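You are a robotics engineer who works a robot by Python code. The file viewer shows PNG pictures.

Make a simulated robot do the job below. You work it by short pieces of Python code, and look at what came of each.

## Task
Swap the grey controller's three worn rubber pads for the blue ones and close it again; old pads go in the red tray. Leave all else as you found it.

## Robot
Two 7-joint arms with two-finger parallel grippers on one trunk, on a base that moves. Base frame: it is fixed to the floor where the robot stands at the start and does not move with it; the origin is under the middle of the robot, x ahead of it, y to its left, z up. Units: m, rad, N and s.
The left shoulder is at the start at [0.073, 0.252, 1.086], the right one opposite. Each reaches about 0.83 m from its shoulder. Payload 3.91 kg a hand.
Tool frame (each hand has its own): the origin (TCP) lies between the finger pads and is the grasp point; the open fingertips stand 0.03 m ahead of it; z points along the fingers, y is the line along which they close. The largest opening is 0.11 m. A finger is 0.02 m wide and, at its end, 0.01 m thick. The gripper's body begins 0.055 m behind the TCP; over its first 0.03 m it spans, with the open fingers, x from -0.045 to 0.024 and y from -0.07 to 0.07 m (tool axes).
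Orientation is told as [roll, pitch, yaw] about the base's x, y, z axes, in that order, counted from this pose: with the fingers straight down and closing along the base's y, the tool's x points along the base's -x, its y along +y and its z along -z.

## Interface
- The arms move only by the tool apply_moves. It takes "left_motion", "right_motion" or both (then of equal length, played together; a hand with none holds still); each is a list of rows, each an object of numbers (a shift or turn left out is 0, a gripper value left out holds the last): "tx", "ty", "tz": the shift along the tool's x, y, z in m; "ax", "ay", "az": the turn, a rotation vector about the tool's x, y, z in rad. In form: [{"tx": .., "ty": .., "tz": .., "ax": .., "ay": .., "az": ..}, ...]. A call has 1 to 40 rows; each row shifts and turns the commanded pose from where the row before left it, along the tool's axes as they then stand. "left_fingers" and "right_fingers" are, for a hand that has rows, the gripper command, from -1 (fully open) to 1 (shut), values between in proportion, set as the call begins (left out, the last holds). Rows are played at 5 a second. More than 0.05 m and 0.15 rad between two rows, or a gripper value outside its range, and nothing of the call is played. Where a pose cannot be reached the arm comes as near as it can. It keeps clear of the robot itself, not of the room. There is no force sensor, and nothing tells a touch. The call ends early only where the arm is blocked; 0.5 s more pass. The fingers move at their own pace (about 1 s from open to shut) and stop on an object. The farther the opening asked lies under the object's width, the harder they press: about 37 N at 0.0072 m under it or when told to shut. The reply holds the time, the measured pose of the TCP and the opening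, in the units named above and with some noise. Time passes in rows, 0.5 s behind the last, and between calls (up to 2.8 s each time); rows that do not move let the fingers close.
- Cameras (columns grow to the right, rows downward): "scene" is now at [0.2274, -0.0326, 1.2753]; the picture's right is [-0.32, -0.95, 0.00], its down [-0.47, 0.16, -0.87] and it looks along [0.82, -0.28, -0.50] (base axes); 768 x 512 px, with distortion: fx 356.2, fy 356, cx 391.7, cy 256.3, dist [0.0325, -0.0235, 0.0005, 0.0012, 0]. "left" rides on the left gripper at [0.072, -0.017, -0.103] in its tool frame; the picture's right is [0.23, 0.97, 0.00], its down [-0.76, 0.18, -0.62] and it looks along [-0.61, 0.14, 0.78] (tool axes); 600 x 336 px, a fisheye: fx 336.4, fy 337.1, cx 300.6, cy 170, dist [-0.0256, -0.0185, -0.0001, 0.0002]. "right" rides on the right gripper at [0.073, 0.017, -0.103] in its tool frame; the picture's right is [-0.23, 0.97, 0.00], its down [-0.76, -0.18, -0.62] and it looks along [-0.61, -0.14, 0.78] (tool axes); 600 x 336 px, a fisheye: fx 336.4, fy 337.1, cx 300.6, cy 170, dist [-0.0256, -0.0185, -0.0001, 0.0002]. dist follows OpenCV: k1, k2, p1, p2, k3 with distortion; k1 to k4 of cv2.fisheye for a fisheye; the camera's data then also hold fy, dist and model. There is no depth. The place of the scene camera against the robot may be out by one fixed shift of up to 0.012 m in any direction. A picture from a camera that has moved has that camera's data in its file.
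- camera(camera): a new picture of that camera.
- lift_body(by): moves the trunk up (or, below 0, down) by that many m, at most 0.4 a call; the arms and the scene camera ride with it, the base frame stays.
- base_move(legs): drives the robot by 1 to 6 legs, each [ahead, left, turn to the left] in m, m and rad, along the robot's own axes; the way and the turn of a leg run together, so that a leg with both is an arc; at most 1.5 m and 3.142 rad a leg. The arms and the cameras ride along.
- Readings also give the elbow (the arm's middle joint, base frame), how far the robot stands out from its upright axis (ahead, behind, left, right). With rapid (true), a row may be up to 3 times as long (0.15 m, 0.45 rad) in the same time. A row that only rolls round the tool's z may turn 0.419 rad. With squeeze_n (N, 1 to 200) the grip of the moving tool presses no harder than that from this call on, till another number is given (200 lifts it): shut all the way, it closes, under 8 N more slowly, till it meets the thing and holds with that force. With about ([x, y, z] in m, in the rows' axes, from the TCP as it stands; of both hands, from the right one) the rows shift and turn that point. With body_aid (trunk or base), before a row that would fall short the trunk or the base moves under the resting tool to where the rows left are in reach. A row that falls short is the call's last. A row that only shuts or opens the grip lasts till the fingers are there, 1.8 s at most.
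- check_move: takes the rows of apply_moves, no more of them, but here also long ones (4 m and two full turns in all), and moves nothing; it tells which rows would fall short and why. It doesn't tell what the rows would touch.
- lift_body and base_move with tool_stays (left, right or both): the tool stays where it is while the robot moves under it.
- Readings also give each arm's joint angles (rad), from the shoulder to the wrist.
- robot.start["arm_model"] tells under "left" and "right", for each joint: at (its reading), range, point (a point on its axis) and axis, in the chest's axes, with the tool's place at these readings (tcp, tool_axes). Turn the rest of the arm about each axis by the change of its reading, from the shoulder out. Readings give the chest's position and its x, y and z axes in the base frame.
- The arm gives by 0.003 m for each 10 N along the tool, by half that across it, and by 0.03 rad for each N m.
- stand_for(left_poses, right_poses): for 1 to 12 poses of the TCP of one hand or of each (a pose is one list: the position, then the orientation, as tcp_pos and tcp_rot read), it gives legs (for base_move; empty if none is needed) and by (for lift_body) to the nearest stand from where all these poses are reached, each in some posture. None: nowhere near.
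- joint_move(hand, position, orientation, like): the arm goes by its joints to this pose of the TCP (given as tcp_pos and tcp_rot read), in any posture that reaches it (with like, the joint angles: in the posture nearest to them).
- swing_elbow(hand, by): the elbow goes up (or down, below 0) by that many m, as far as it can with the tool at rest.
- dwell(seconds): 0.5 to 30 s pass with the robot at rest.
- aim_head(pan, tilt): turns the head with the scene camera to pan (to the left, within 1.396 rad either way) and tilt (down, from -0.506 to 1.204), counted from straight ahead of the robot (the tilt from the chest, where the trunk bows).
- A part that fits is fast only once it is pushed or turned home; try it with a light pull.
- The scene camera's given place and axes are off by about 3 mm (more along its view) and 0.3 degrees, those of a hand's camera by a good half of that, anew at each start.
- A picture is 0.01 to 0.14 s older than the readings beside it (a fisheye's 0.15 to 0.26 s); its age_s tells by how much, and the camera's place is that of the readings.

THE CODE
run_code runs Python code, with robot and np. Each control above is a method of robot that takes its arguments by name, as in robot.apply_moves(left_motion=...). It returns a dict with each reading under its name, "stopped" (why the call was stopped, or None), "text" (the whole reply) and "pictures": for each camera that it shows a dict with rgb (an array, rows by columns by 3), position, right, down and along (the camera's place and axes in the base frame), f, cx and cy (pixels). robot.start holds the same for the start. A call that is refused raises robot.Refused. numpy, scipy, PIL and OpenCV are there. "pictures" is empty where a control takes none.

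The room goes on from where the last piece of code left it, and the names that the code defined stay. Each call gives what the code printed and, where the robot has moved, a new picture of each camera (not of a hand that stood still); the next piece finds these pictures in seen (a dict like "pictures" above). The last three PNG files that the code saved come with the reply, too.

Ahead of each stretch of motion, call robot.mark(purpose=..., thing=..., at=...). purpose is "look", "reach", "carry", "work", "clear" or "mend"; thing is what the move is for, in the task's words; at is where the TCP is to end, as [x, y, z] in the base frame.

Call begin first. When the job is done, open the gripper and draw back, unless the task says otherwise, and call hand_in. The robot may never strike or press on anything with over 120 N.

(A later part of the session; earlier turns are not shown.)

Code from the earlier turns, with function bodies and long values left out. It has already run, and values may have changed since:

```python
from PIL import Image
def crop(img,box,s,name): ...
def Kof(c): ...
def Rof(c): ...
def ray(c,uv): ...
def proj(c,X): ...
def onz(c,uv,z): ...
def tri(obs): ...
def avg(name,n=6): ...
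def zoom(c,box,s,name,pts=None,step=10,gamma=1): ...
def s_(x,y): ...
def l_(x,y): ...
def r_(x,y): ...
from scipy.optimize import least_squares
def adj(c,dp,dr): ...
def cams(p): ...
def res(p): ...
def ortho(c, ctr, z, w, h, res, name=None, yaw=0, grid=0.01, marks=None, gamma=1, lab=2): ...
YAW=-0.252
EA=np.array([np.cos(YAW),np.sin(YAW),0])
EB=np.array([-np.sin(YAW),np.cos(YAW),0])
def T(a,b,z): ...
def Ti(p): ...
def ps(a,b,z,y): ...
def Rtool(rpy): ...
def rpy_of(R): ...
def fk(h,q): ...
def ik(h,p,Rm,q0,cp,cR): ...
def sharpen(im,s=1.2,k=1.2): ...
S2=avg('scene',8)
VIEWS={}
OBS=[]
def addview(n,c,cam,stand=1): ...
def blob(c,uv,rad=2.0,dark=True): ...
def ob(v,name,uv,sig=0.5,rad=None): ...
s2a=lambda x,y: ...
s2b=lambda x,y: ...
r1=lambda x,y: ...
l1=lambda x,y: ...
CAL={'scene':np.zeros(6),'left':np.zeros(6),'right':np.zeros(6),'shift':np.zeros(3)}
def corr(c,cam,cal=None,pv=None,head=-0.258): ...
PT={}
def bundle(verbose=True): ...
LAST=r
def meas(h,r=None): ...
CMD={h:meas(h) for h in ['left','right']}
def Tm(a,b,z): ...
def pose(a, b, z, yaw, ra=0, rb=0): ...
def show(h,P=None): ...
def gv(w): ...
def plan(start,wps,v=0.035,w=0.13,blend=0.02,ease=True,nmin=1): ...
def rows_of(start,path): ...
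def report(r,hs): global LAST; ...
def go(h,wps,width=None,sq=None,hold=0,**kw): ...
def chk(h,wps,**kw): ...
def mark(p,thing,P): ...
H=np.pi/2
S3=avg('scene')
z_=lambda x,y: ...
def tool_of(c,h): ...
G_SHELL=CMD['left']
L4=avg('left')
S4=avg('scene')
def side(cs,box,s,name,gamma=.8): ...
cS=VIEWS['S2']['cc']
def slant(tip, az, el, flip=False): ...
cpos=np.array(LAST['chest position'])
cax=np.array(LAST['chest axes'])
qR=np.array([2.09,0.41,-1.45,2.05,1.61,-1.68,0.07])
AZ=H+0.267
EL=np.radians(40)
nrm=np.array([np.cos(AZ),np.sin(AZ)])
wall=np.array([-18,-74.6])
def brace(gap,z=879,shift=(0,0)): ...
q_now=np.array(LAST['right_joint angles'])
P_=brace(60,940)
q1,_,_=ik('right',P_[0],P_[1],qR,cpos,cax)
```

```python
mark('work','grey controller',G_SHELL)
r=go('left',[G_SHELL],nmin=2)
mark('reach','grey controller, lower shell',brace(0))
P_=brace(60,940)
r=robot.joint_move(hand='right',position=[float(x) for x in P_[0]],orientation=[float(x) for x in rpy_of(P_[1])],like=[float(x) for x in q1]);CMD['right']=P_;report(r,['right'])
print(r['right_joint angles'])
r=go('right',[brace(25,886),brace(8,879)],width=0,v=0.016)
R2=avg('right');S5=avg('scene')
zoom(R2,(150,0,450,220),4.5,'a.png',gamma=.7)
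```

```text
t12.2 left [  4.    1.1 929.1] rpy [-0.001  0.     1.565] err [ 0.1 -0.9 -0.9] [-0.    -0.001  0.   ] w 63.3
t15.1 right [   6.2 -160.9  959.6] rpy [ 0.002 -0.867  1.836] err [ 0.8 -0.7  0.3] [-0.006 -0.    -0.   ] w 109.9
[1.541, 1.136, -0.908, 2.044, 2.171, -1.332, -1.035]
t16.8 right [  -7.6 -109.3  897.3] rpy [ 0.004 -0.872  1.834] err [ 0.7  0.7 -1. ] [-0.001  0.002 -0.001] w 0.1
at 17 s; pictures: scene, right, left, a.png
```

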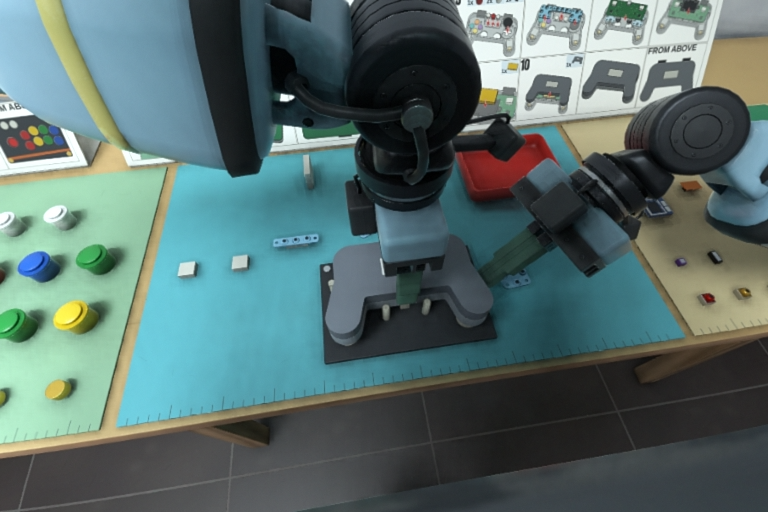

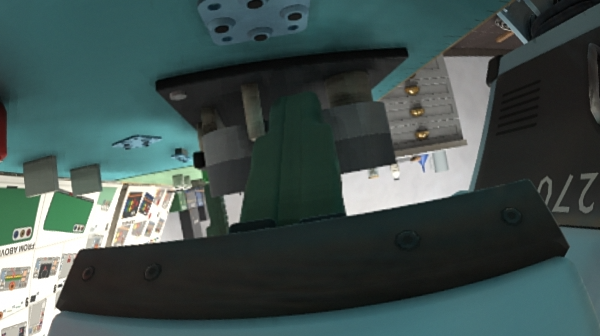

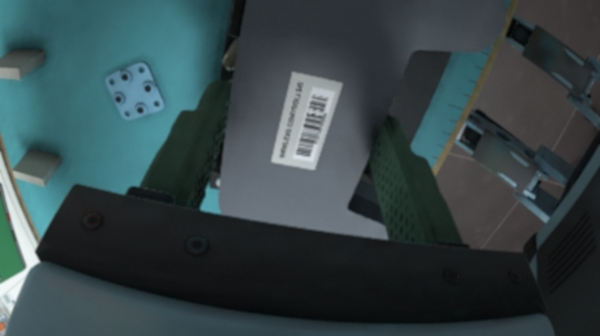

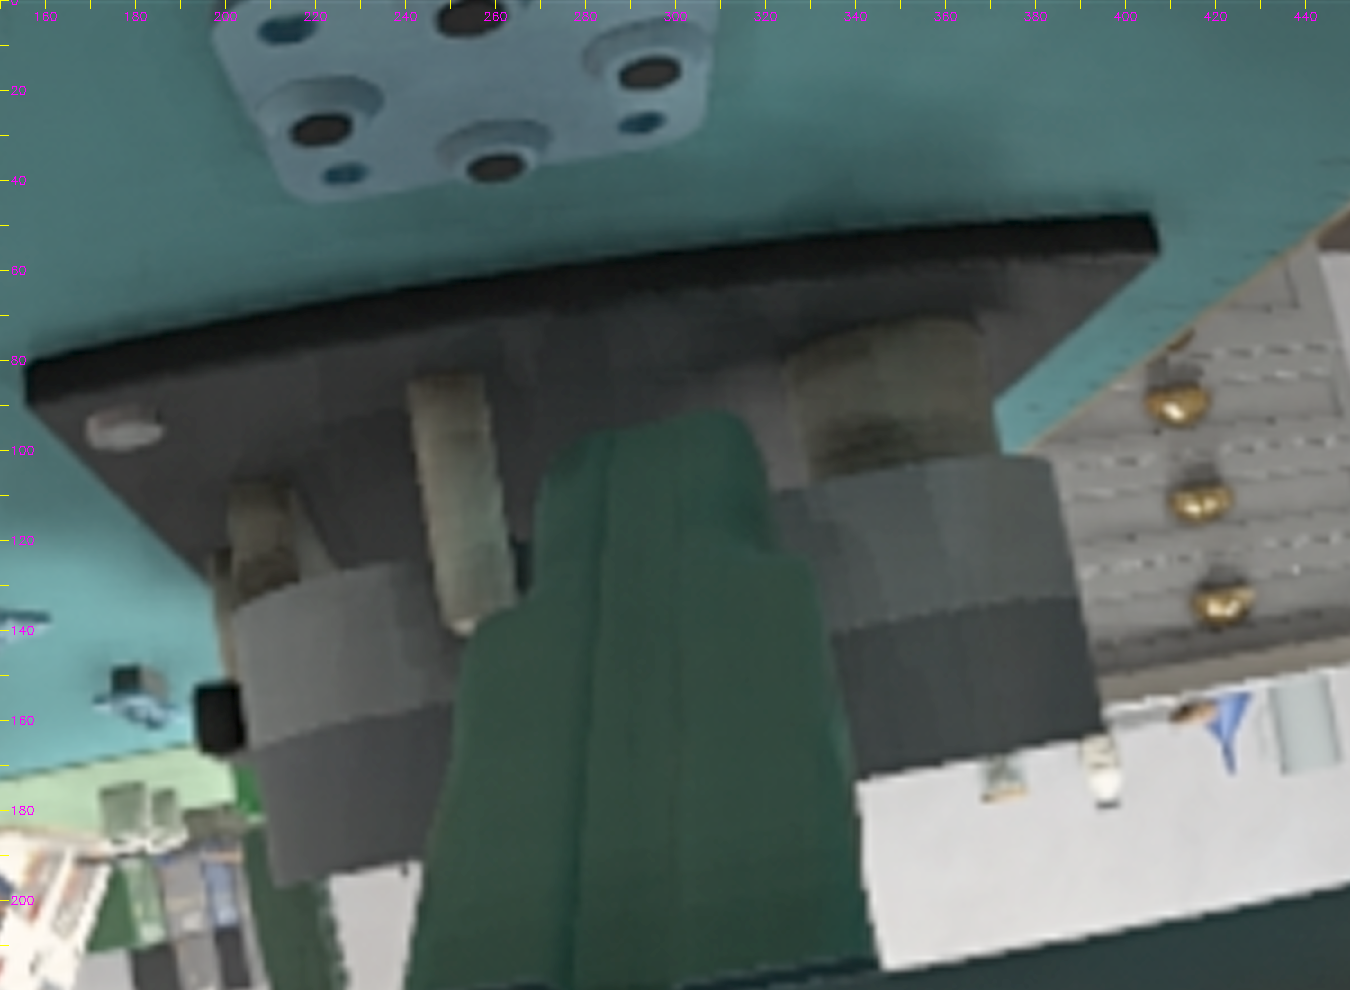

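```python
def bundle(verbose=True):
    names=sorted({o_[1] for o_ in OBS});names=[n for n in names if sum(o_[1]==n for o_ in OBS)>1];vs=list(VIEWS)
    ob_=[o_ for o_ in OBS if o_[1] in names]
    X0=np.array([PT[n] if n in PT else tri([(corr(VIEWS[o_[0]]['c'],VIEWS[o_[0]]['cam']),o_[2]) for o_ in ob_ if o_[1]==n])[0] for n in names])
    nv=len(vs);n0=24+6*nv
    byv={v:[o_ for o_ in ob_ if o_[0]==v] for v in vs}
    idx={v:[names.index(o_[1]) for o_ in byv[v]] for v in vs}
    UV={v:np.array([o_[2] for o_ in byv[v]]) for v in vs};SG={v:np.array([o_[3] for o_ in byv[v]])[:,None] for v in vs}
    def unpack(p):
        cal={'scene':p[0:6],'left':p[6:12],'right':p[12:18],'shift':p[18:21]};cs={}
        for i,v in enumerate(vs):
            w=VIEWS[v];c=corr(w['c'],w['cam'],cal,p[24+6*i:30+6*i],0 if w['stand']==0 else -0.258)
            if w['stand']==0: c=adj(c,np.array([p[21],p[22],0])+np.cross([0,0,p[23]],c['position']),np.array([0,0,p[23]]))
            cs[v]=c
        return cal,cs,p[n0:].reshape(-1,3)
    sg=np.r_[[.002,.002,.003],[.004]*3,[.0012,.0012,.002],[.0025]*3,[.0012,.0012,.002],[.0025]*3,[.006]*3,[.001,.001,.002],np.tile([.0005]*3+[.0015]*3,nv)]
    def f(p):
        cal,cs,X=unpack(p);r=[]
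        for v in vs:
            if idx[v]:
                e=(proj(cs[v],X[idx[v]])-UV[v])/SG[v]
                e=e/(1+(e/2.5)**2)**.25; r.append(e.ravel())
        return np.concatenate(r+[p[:n0]/sg])
    s=least_squares(f,np.r_[np.zeros(n0),X0.ravel()],x_scale=0.001,method='lm')
    cal,cs,X=unpack(s.x);CAL.update(cal);PT.update(dict(zip(names,X)))
    for i,v in enumerate(vs): VIEWS[v]['cc']=cs[v];VIEWS[v]['pv']=s.x[24+6*i:30+6*i]
    sd=np.sqrt(np.diag(np.linalg.inv(s.jac.T@s.jac)))
    print({k:np.round(v*1000,1) for k,v in cal.items()},np.round(s.x[21:24]*1000,1),'cost',s.cost,len(s.fun)-len(s.x))
    if verbose:
        for i,n in enumerate(names):
            if verbose is True or any(n.startswith(x) for x in verbose):
                print(n,np.round(Ti(X[i])*1000,1),np.round(sd[n0+3*i:n0+3*i+3]*1000,1),' '.join('%s:%.1f'%(o_[0],np.linalg.norm(proj(cs[o_[0]],X[i])-o_[2])) for o_ in ob_ if o_[1]==n))
addview('R2',R2,'right');z_=lambda x,y:(150+x/4.5,y/4.5)
for k,a_ in [('q2F',(321,130)),('q2L',(496,168)),('q2N',(650,73))]: ob('R2',k,z_(*a_),.4)
ob('R2','plate FR',z_(1160,252),.7);ob('R2','plate BR',z_(28,402),.7);ob('R1','plate BR',r1(441,777),.6);ob('R2','screwR',z_(124,433),.8);ob('R1','screwR',r1(497,734),.5)
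bundle(['q','plate','label','st','blk','u'])
c=VIEWS['R2']['cc']
def onplane(c,uv,p0,n):
    d=ray(c,uv);return c['position']+d*((p0-c['position'])@n)/(d@n)
n3=nrm[0]*EA+nrm[1]*EB
for uv in [(800,490),(850,630),(870,778)]: print(np.round(Ti(onplane(c,z_(*uv),Tm(*wall,0),n3))*1000,1))
print('mat',Ti(onplane(c,z_(1150,213),PT['plate FR'],EB)),Ti(onplane(c,z_(24,366),PT['plate BR'],EB)))
p,R=CMD['right'];zoom(R2,(230,60,370,160),9,'a.png',pts=[proj(c,p+R@np.array([x,y,.03])) for x in (-.009,.009) for y in (-.01,0,.01)],gamma=.6)
```

```text
{'scene': array([-0.4, -0.7,  1.3, -4.8, -2.9,  4. ]), 'left': array([-0.9,  0.5,  2.9,  0.5, -0.1,  2.4]), 'right': array([ 0.2,  1.5,  2.2, -2.7, -1. , -2.1]), 'shift': array([ 5. ,  3.3, -1.6])} [ 0.1 -0.4  0.4] cost 34.14671430441044 130
blk1 [ 68.1 250.1 862.4] [1.  1.  1.6] S0:0.3 L0:0.3 S2:0.5 L1:0.2
blk2 [ 67.3 188.3 862.9] [0.9 0.9 1.6] S0:0.3 L0:0.2 S2:0.3 L1:0.2
blk3 [199.7 -64.8 863. ] [3.1 2.2 3.2] S0:0.3 L0:0.3 S2:0.0
label BL [ 15.1  22.7 910.3] [0.5 0.7 1.1] S0:0.4 L0:0.4 S2:0.3 L2:0.1 L3:0.2
label BR [ 14.9 -21.7 910.4] [0.5 0.6 1.1] S0:0.2 L0:0.2 S2:0.5 R1:0.2 L2:0.5 L3:0.3
label FL [ -5.3  23.  910.2] [0.5 0.7 1.1] S0:0.5 L0:0.2 S2:0.2 L2:0.4 L3:0.1
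label FR [ -5.5 -21.4 910.2] [0.5 0.6 1.1] S0:0.3 L0:0.6 S2:0.5 R1:0.1 L2:0.6 L3:0.4
plate BL [ 49.8  93.2 858.4] [0.6 0.8 1.2] S0:0.2 L0:0.2 S2:0.2 L2:0.3 L3:0.2
plate BR [ 49.  -91.2 857.4] [1.  1.3 1.3] R2:0.0 R1:0.0
plate FL [-70.5  93.8 856.8] [0.9 0.8 1.8] S0:0.1 L0:0.3 S2:0.3
plate FR [-71.7 -91.2 857.6] [0.6 0.7 1.1] S0:0.1 L0:0.6 R0:1.6 S2:0.4 R2:0.6
q1FL [116.1  34.9 857.6] [0.6 0.6 1.2] S2:0.1 L1:0.0 R1:0.0 L2:0.1 L3:0.1
q1FR [110.5  18.8 857.5] [0.6 0.6 1.2] S2:0.1 L1:0.2 R1:0.1 L2:0.2 L3:0.1
q1NL [ 99.8  40.3 857.9] [0.6 0.6 1.2] S2:0.0 L1:0.1 R1:0.1 L2:0.1
q1NR [ 94.5  24.3 857.6] [0.6 0.6 1.2] S2:0.1 L1:0.1 R1:0.0 L2:0.1 L3:0.1
q2F [  13.7 -134.6  856.8] [0.5 0.5 1.1] S2:0.1 R1:0.0 R0:0.0 R2:0.0
q2L [   0.9 -123.5  856.8] [0.5 0.5 1.1] S2:0.2 R1:0.1 R0:0.3 R2:0.1
q2N [ -10.2 -136.5  856.8] [0.5 0.5 1.1] S2:0.1 R1:0.1 R0:0.2 R2:0.0
q2R [   2.9 -147.9  856.6] [0.6 0.5 1.2] S2:0.0 R1:0.2 R0:0.3
stL [ 87.7 134.3 866.1] [0.8 0.8 1.6] S2:0.0 L1:0.0
stM [ 87.8 120.5 865.9] [0.8 0.7 1.5] S2:0.1 L1:0.1
stR [ 87.4 106.4 866.3] [0.7 0.7 1.5] S2:0.1 L1:0.0
sthL [ 87.6 144.2 865. ] [0.8 0.8 1.6] S2:0.0 L1:0.0
sthR [ 87.2  96.5 864.2] [0.7 0.7 1.5] S2:0.1 L1:0.0
u1B [181.6  99.9 854.1] [2.2 0.9 3.2] S2:0.2 L1:0.2
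u1F [220.   99.5 883.4] [2.7 0.9 3.2] S2:0.2 L1:0.2
u1N [180.   99.2 884.8] [2.1 0.9 2.8] S2:0.0 L1:0.1
u2B [180.3   9.5 855.9] [2.  1.2 3.1] S2:0.1 L1:0.2
u2F [220.    9.4 882.3] [2.4 1.3 3.1] S2:0.1 L1:0.2
u2N [179.1   9.9 886.3] [1.9 1.1 2.8] S2:0.0 L1:0.0
[-28.9 -77.6 876.9]
[-31.3 -78.2 892.7]
[-30.6 -78.  908.5]
mat [-0.0714 -0.0912  0.8531] [ 0.0492 -0.0912  0.8535]
at 17 s; pictures: a.png
```

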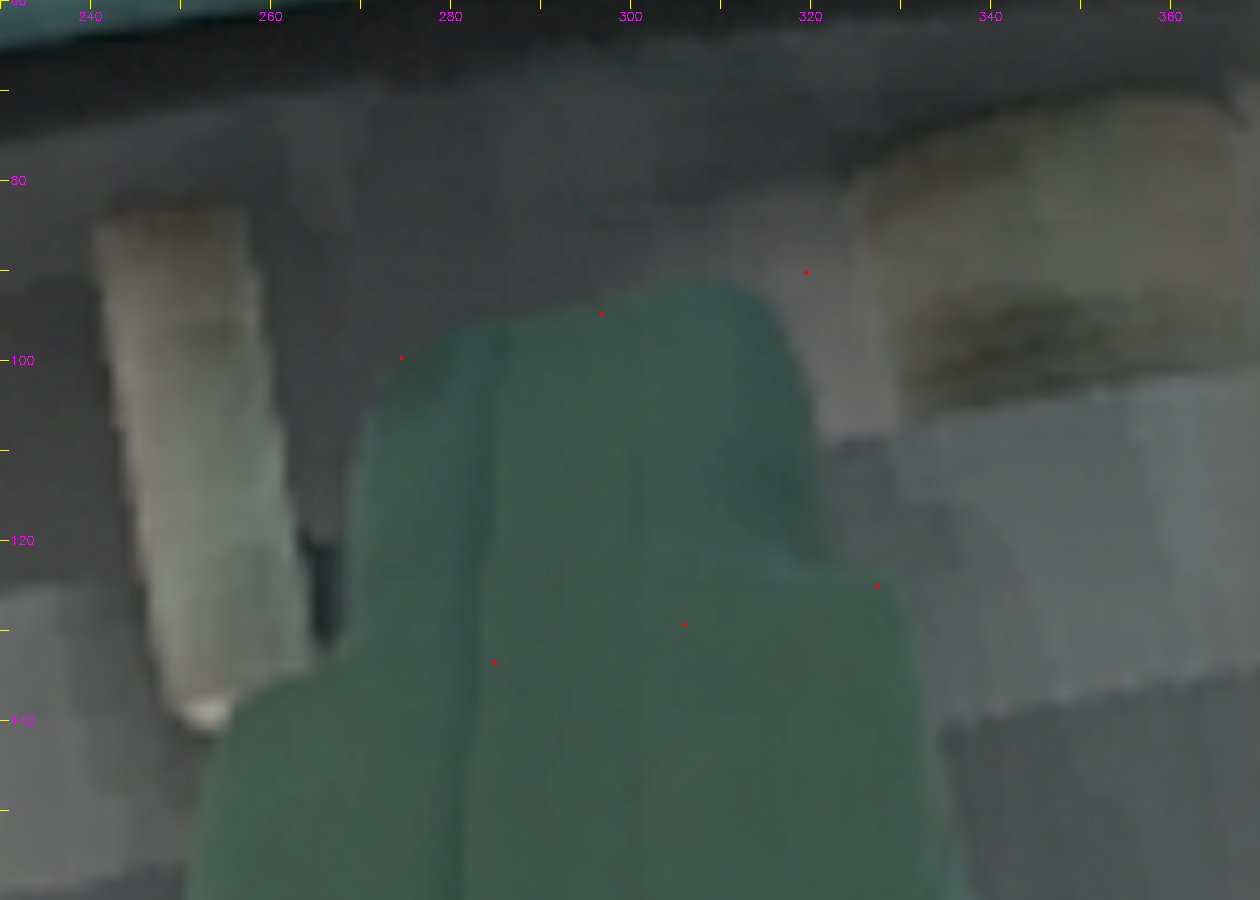

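```python
mark('work','grey controller, lower shell',brace(0))
r=go('right',[brace(0),brace(-5,879,(0.8,0.5))],v=0.004,ease=False);report(r,['left'])
R3=avg('right');L6=avg('left')
side([R2,R3],(170,40,420,200),4,'a.png',gamma=.7)
for c in (L4,L6): print([blob(c,p,3).round(2) for p in [(125,76),(118.5,98.5),(148,88)]])
```

```text
t18.0 right [  -9.4 -102.5  898.1] rpy [ 0.003 -0.862  1.833] err [ 1.5 -5.5 -0.2] [-0.011 -0.001 -0.003] w 0.1
t18.0 left [  3.    2.5 929.8] rpy [-0.002 -0.003  1.561] err [-0.9  0.5 -0.2] [ 0.003 -0.002 -0.004] w 63.3
[array([124.86,  76.34]), array([118.17,  98.4 ]), array([147.95,  87.62])]
[array([124.37,  76.14]), array([117.98,  98.1 ]), array([147.31,  87.14])]
at 18 s; pictures: scene, right, a.png
```

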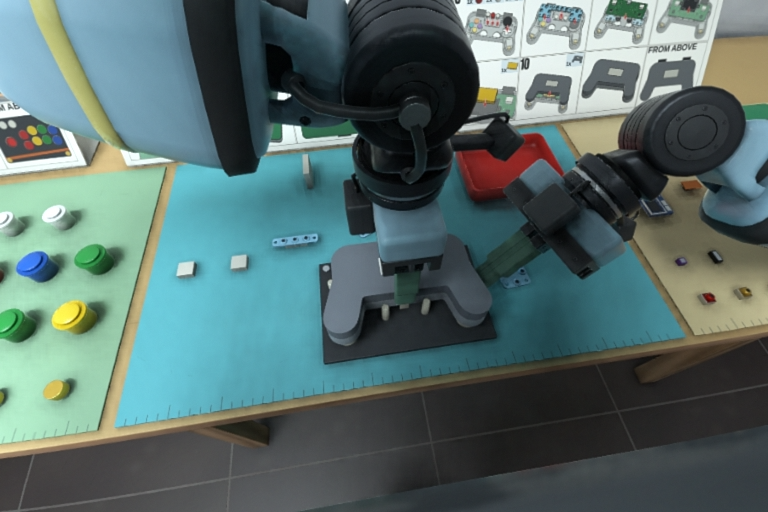

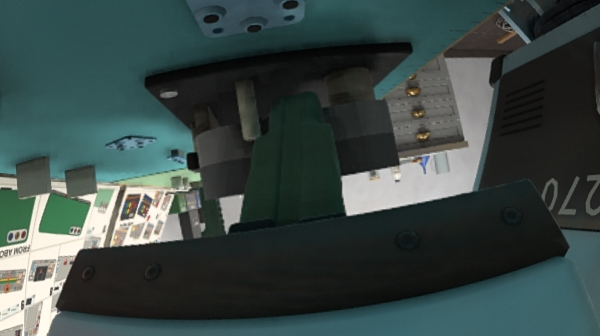

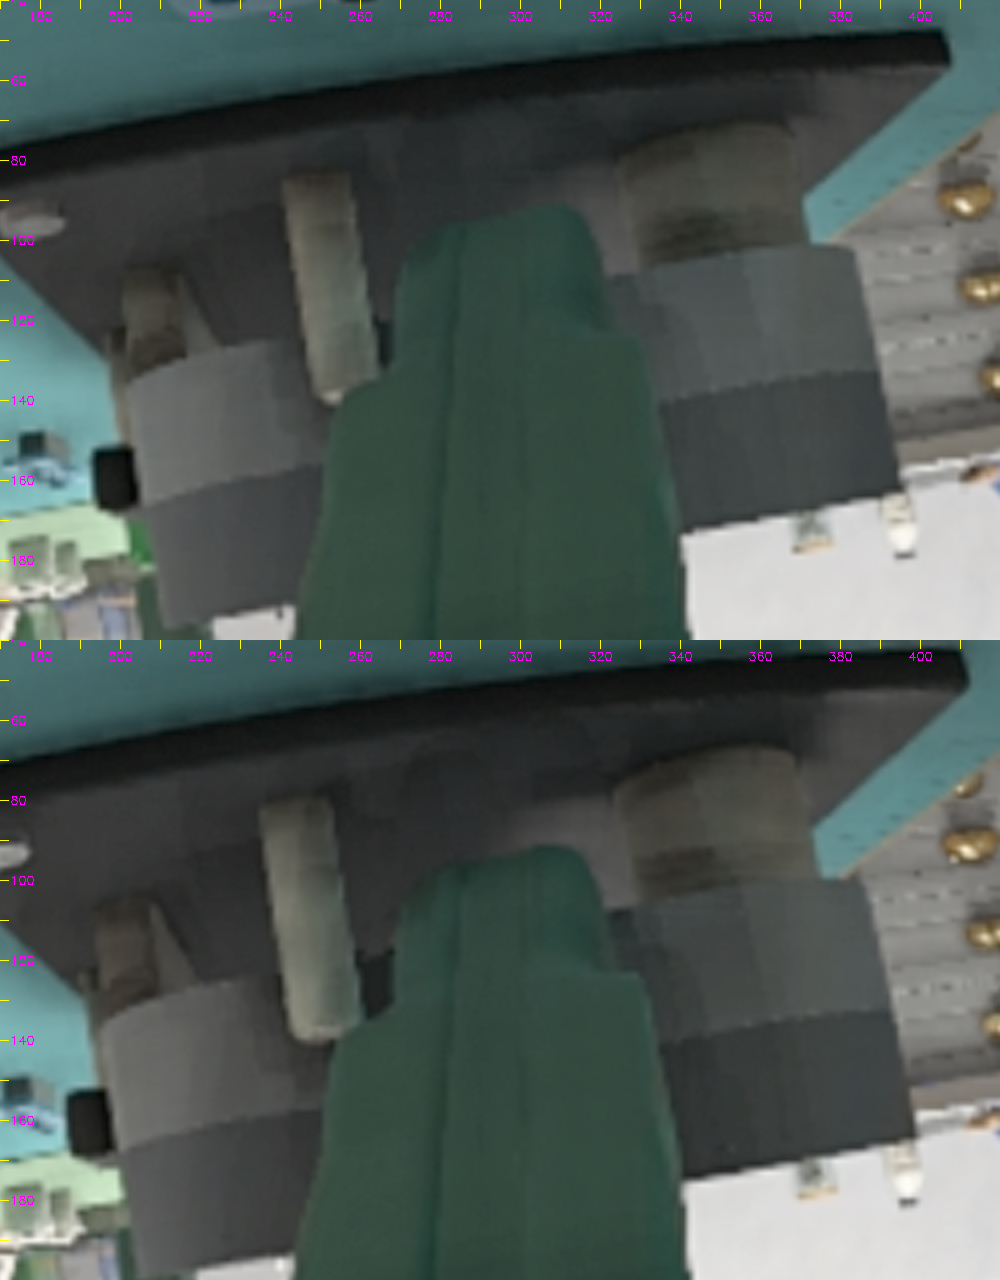

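```python
mark('work','back shell',pose(3.9,2,936,H))
r=go('left',[pose(3.9,2,936,H-.006)],nmin=5,ease=False);report(r,['right'])
R4=avg('right',3);S6=avg('scene',3)
side([R3,R4],(170,60,420,220),4,'a.png',gamma=.7)
zoom(S6,(300,210,520,370),5,'b.png',gamma=.8)
```

```text
t19.2 left [  4.    1.4 931.5] rpy [-0.001 -0.011  1.559] err [ 0.1 -0.6 -4.5] [ 0.011 -0.001 -0.006] w 63.3
t19.2 right [  -9.5 -101.7  898.6] rpy [ 0.004 -0.865  1.838] err [ 1.4 -4.7  0.3] [-0.008  0.     0.003] w 0.1
at 19 s; pictures: scene, a.png, b.png
```

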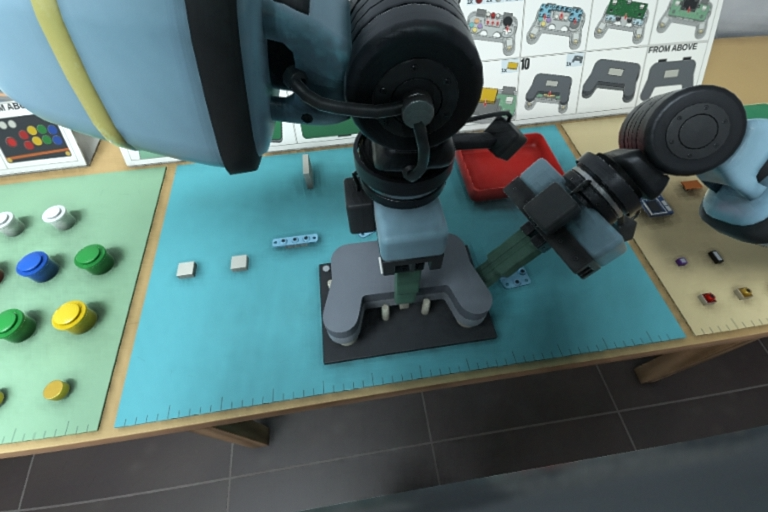

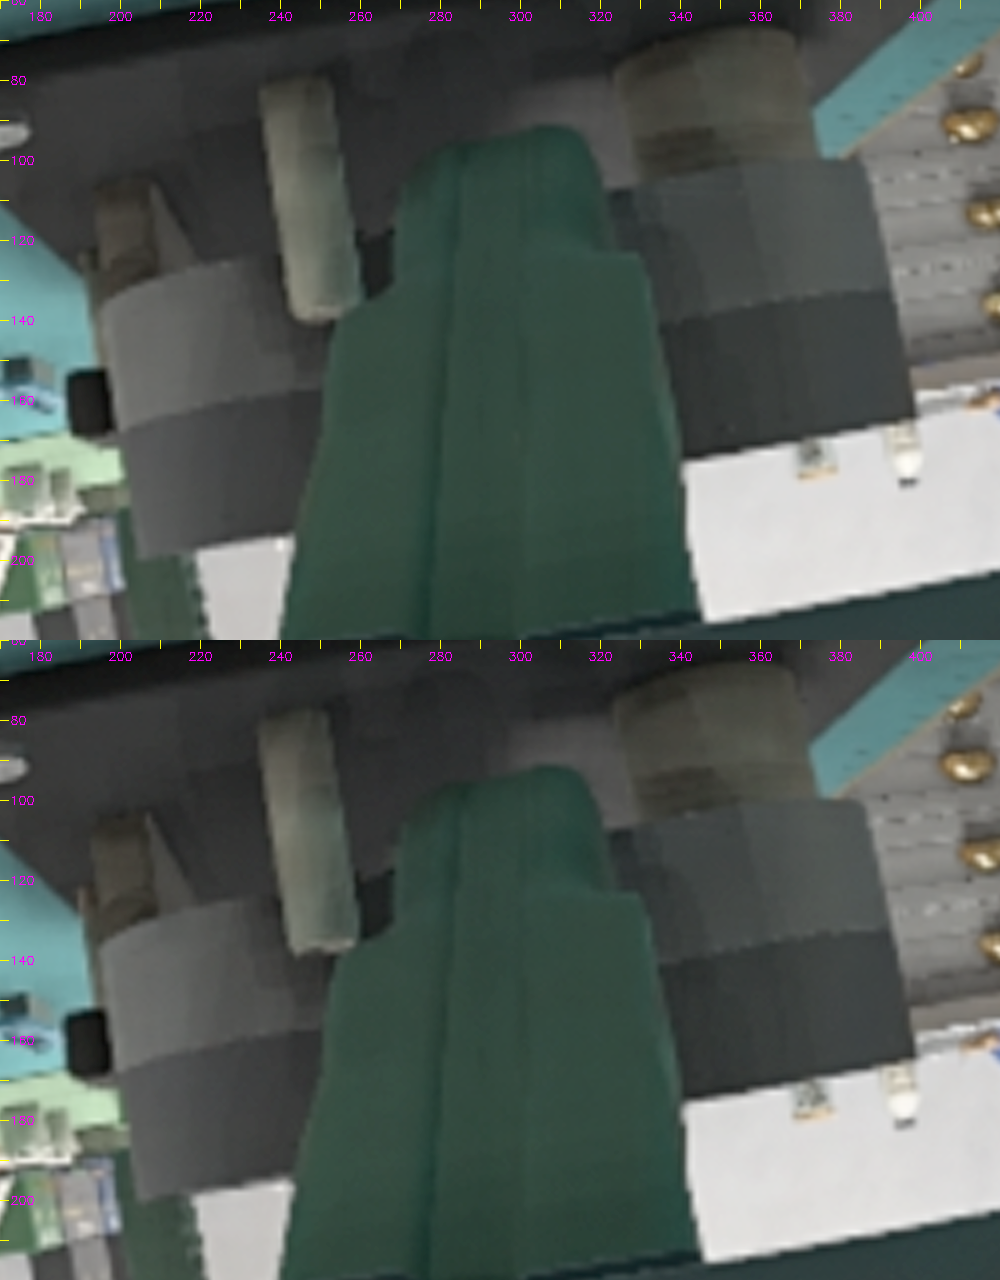

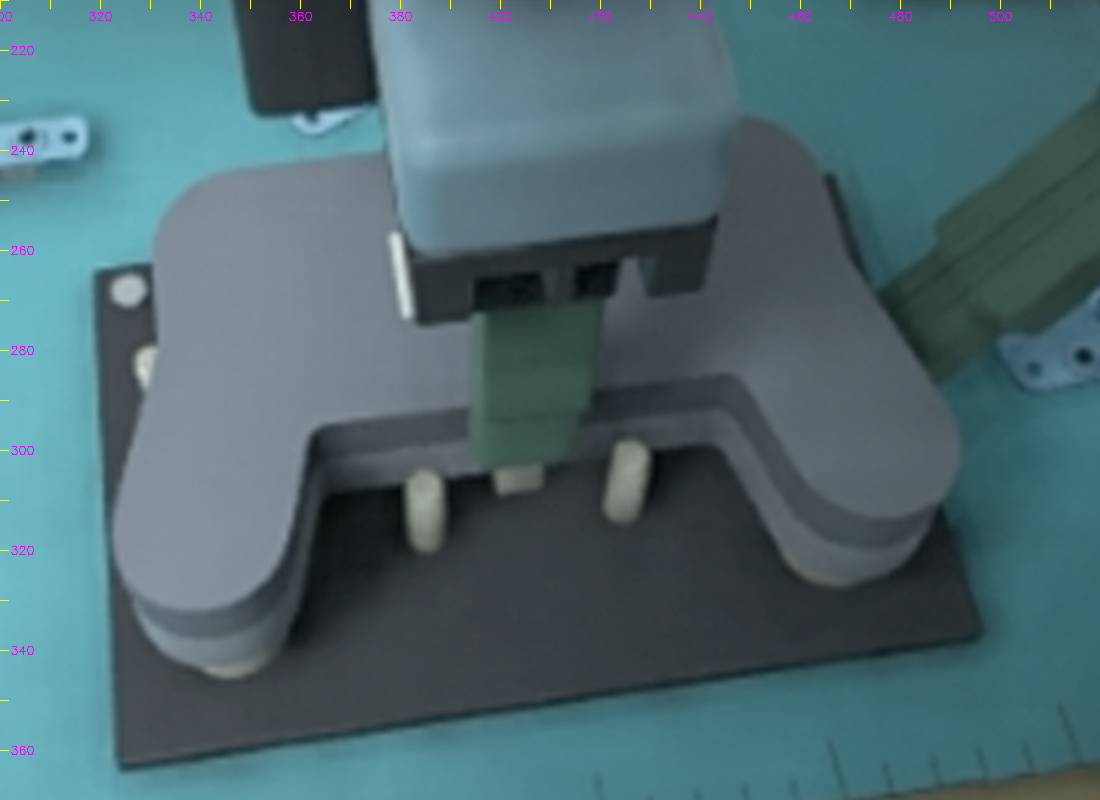

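```python
mark('work','grey controller, lower shell',brace(0))
r=go('right',[brace(-7.5,878,(1.2,0.5))],nmin=2,ease=False)
mark('work','back shell',pose(3.9,2,939,H))
r=go('left',[pose(3.9,2.3,939,H-.006,ra=-0.012)],nmin=3,ease=False);report(r,['right'])
R5=avg('right',3);S6=avg('scene',3)
side([R4,R5],(170,60,420,220),4,'a.png',gamma=.7)
zoom(S6,(300,210,520,370),5,'b.png',gamma=.8)
```

```text
t20.1 right [  -9.9 -100.8  897.7] rpy [ 0.008 -0.862  1.837] err [ 1.3 -6.2  0.4] [-0.012  0.002  0.005] w 0.1
t21.7 left [  3.6   2.1 937.8] rpy [0.003 0.014 1.566] err [-0.3 -0.2 -1.2] [-0.002  0.003  0.001] w 63.3
t21.7 right [ -10.  -100.8  897.7] rpy [ 0.008 -0.862  1.837] err [ 1.2 -6.1  0.4] [-0.012  0.002  0.005] w 0.1
at 22 s; pictures: scene, left, a.png, b.png
```

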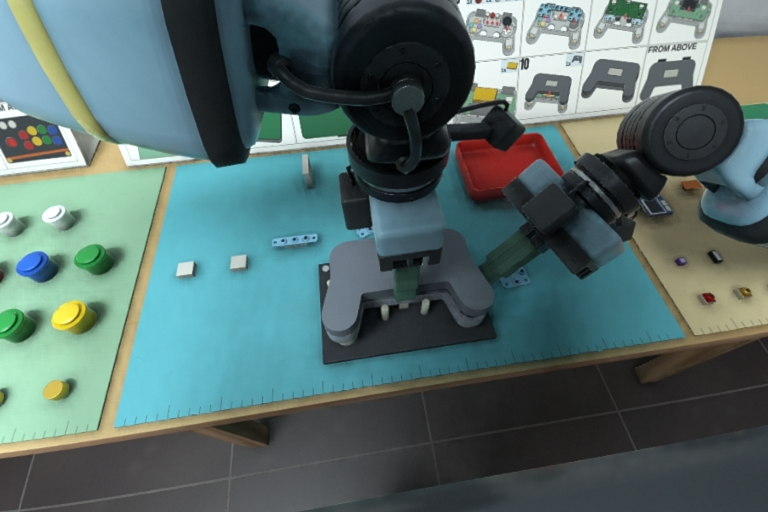

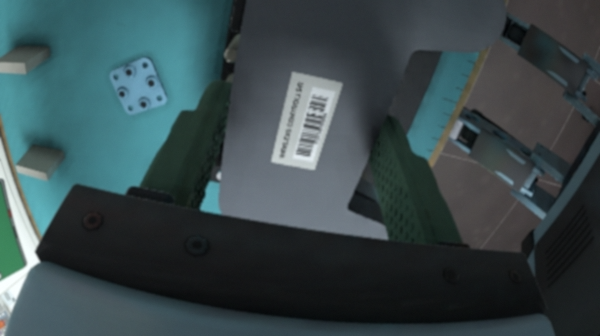

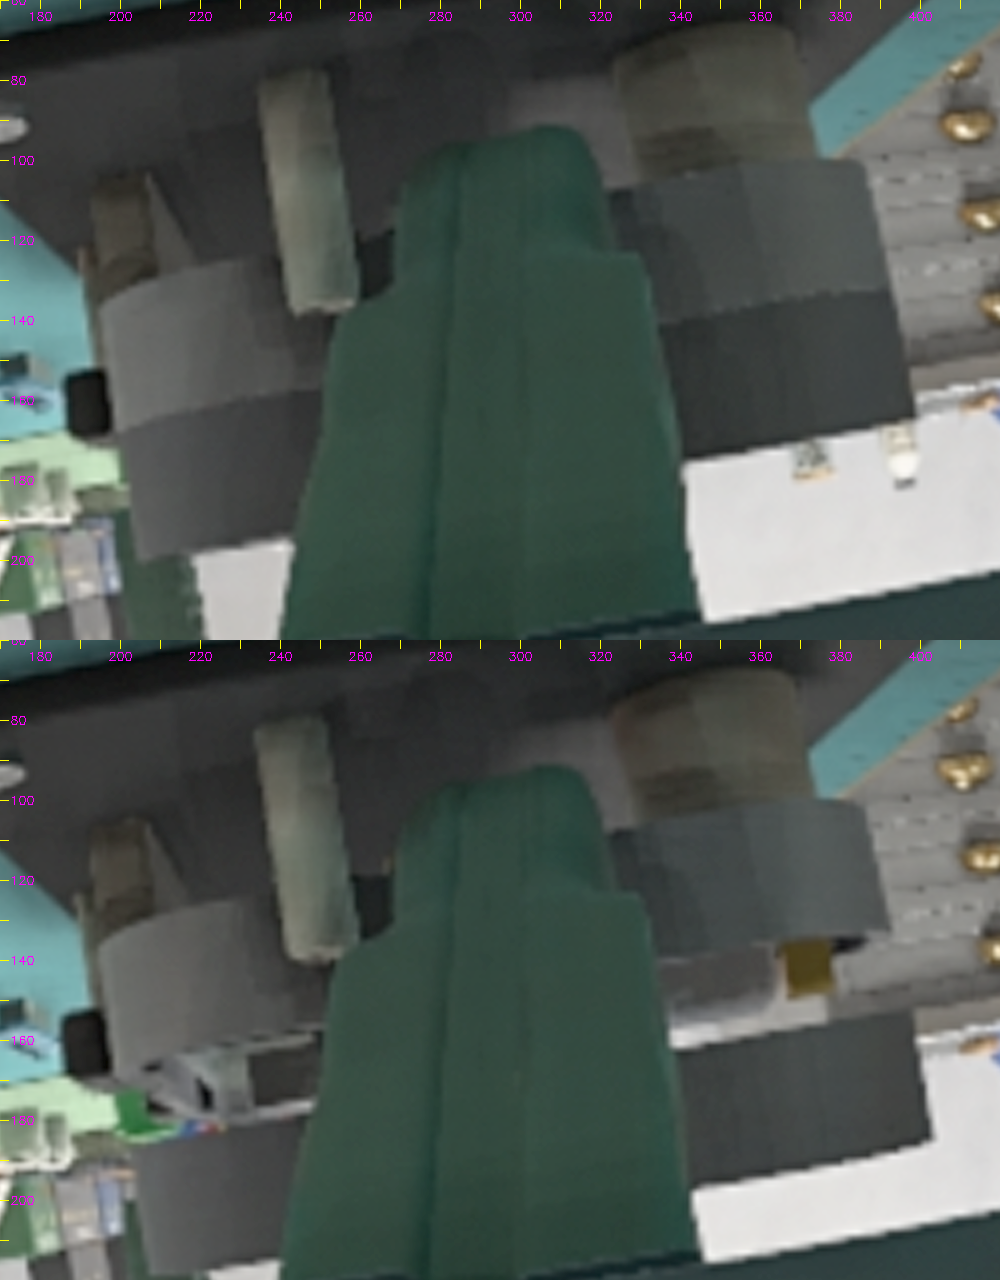

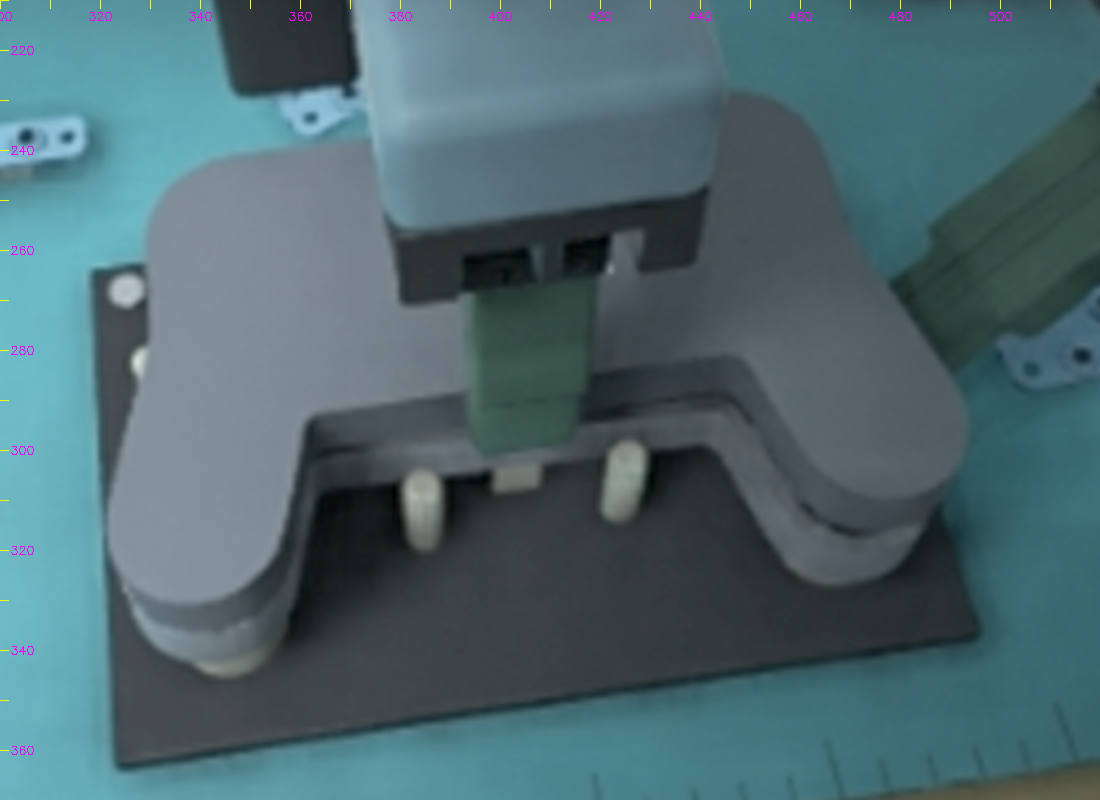

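```python
def go2(pl,pr,wl=None,wr=None,sq=None):
    n=max(len(pl),len(pr));pl=pl+[pl[-1] if pl else CMD['left']]*(n-len(pl));pr=pr+[pr[-1] if pr else CMD['right']]*(n-len(pr))
    a=dict(left_motion=rows_of(CMD['left'],pl),right_motion=rows_of(CMD['right'],pr))
    if wl is not None:a['left_fingers']=gv(wl)
    if wr is not None:a['right_fingers']=gv(wr)
    if sq is not None:a['squeeze_n']=sq
    r=robot.apply_moves(**a);CMD['left']=pl[-1];CMD['right']=pr[-1];report(r,['left','right']);return r
mark('carry','back shell',pose(-25,195,975,H))
pr=plan(CMD['right'],[brace(1,878)],nmin=5,ease=False)
pr+=plan(pr[-1],[brace(20,885),brace(45,935)],v=0.02)
pl=[CMD['left']]*3+plan(CMD['left'],[pose(3.9,2,950,H-.006)],nmin=3,ease=False)
pl+=plan(pl[-1],[pose(3.9,2,985,H-.006),pose(-25,195,975,H-.006)],v=0.035)
r=go2(pl,pr)
S7=avg('scene',8);R6=avg('right')
zoom(S7,(310,220,510,360),7,'a.png',gamma=.8)
```

```text
t25.4 left [-26.8 196.3 973.9] rpy [0.003 0.005 1.566] err [-1.8  1.3 -1.1] [-0.005  0.003  0.001] w 63.3
t25.4 right [   1.9 -145.6  953.9] rpy [ 0.003 -0.871  1.834] err [ 0.4  0.1 -0.4] [-0.002  0.001 -0.001] w 0.1
at 25 s; pictures: scene, right, left, a.png
```

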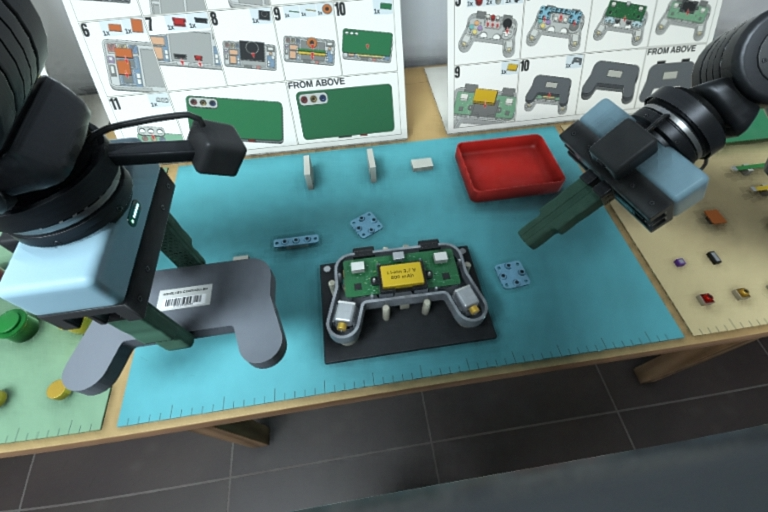

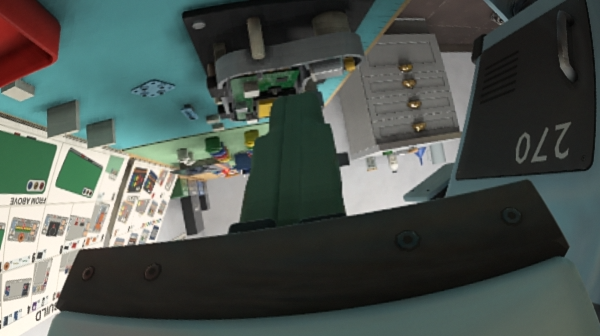

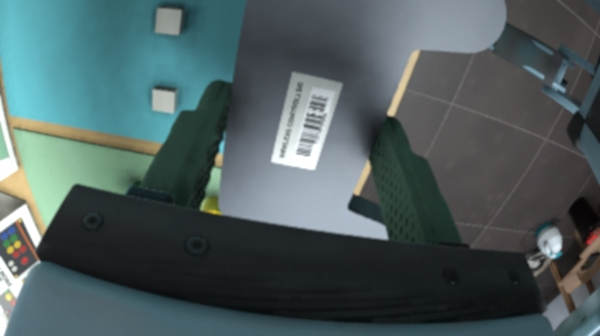

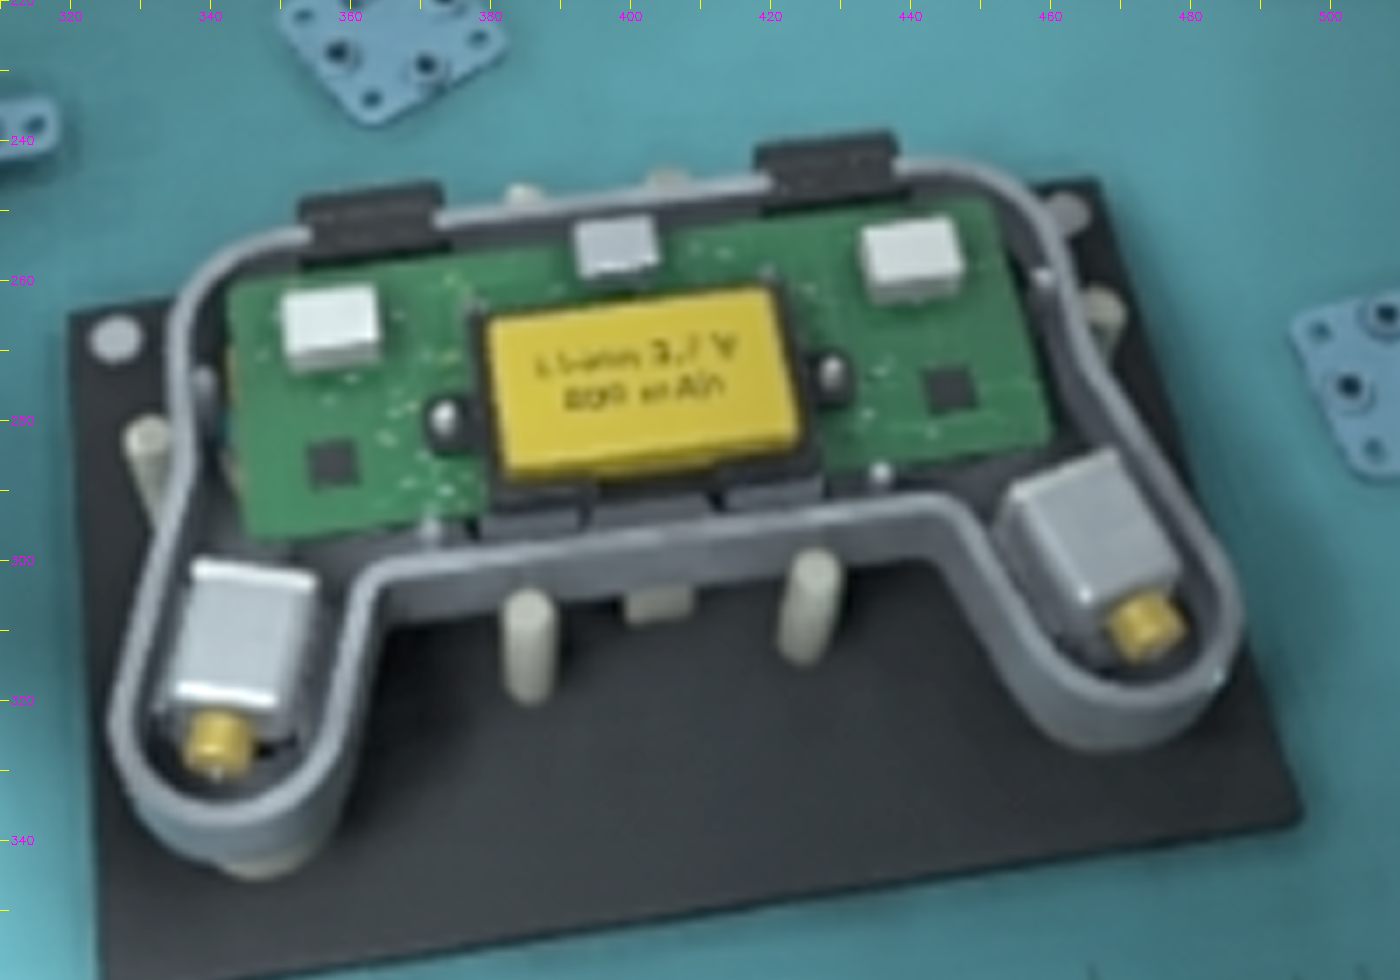

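```python
side([S2,S7],(318,295,500,350),7,'a.png')
zoom(R6,(190,0,390,140),7,'b.png',gamma=.7)
cS=VIEWS['S2']['cc'];S7c=dict(cS);S7c['rgb']=S7['rgb']
ortho(S7c,Tm(0,0,0),0.893,0.19,0.13,0.00014,'c.png',YAW,gamma=.8);
print(blob(S2,(326.3,268),3,False),blob(S7,(326.3,268),3,False))
```

```text
[326.2844 268.0557] [326.5824 268.3645]
at 25 s; pictures: a.png, b.png, c.png
```

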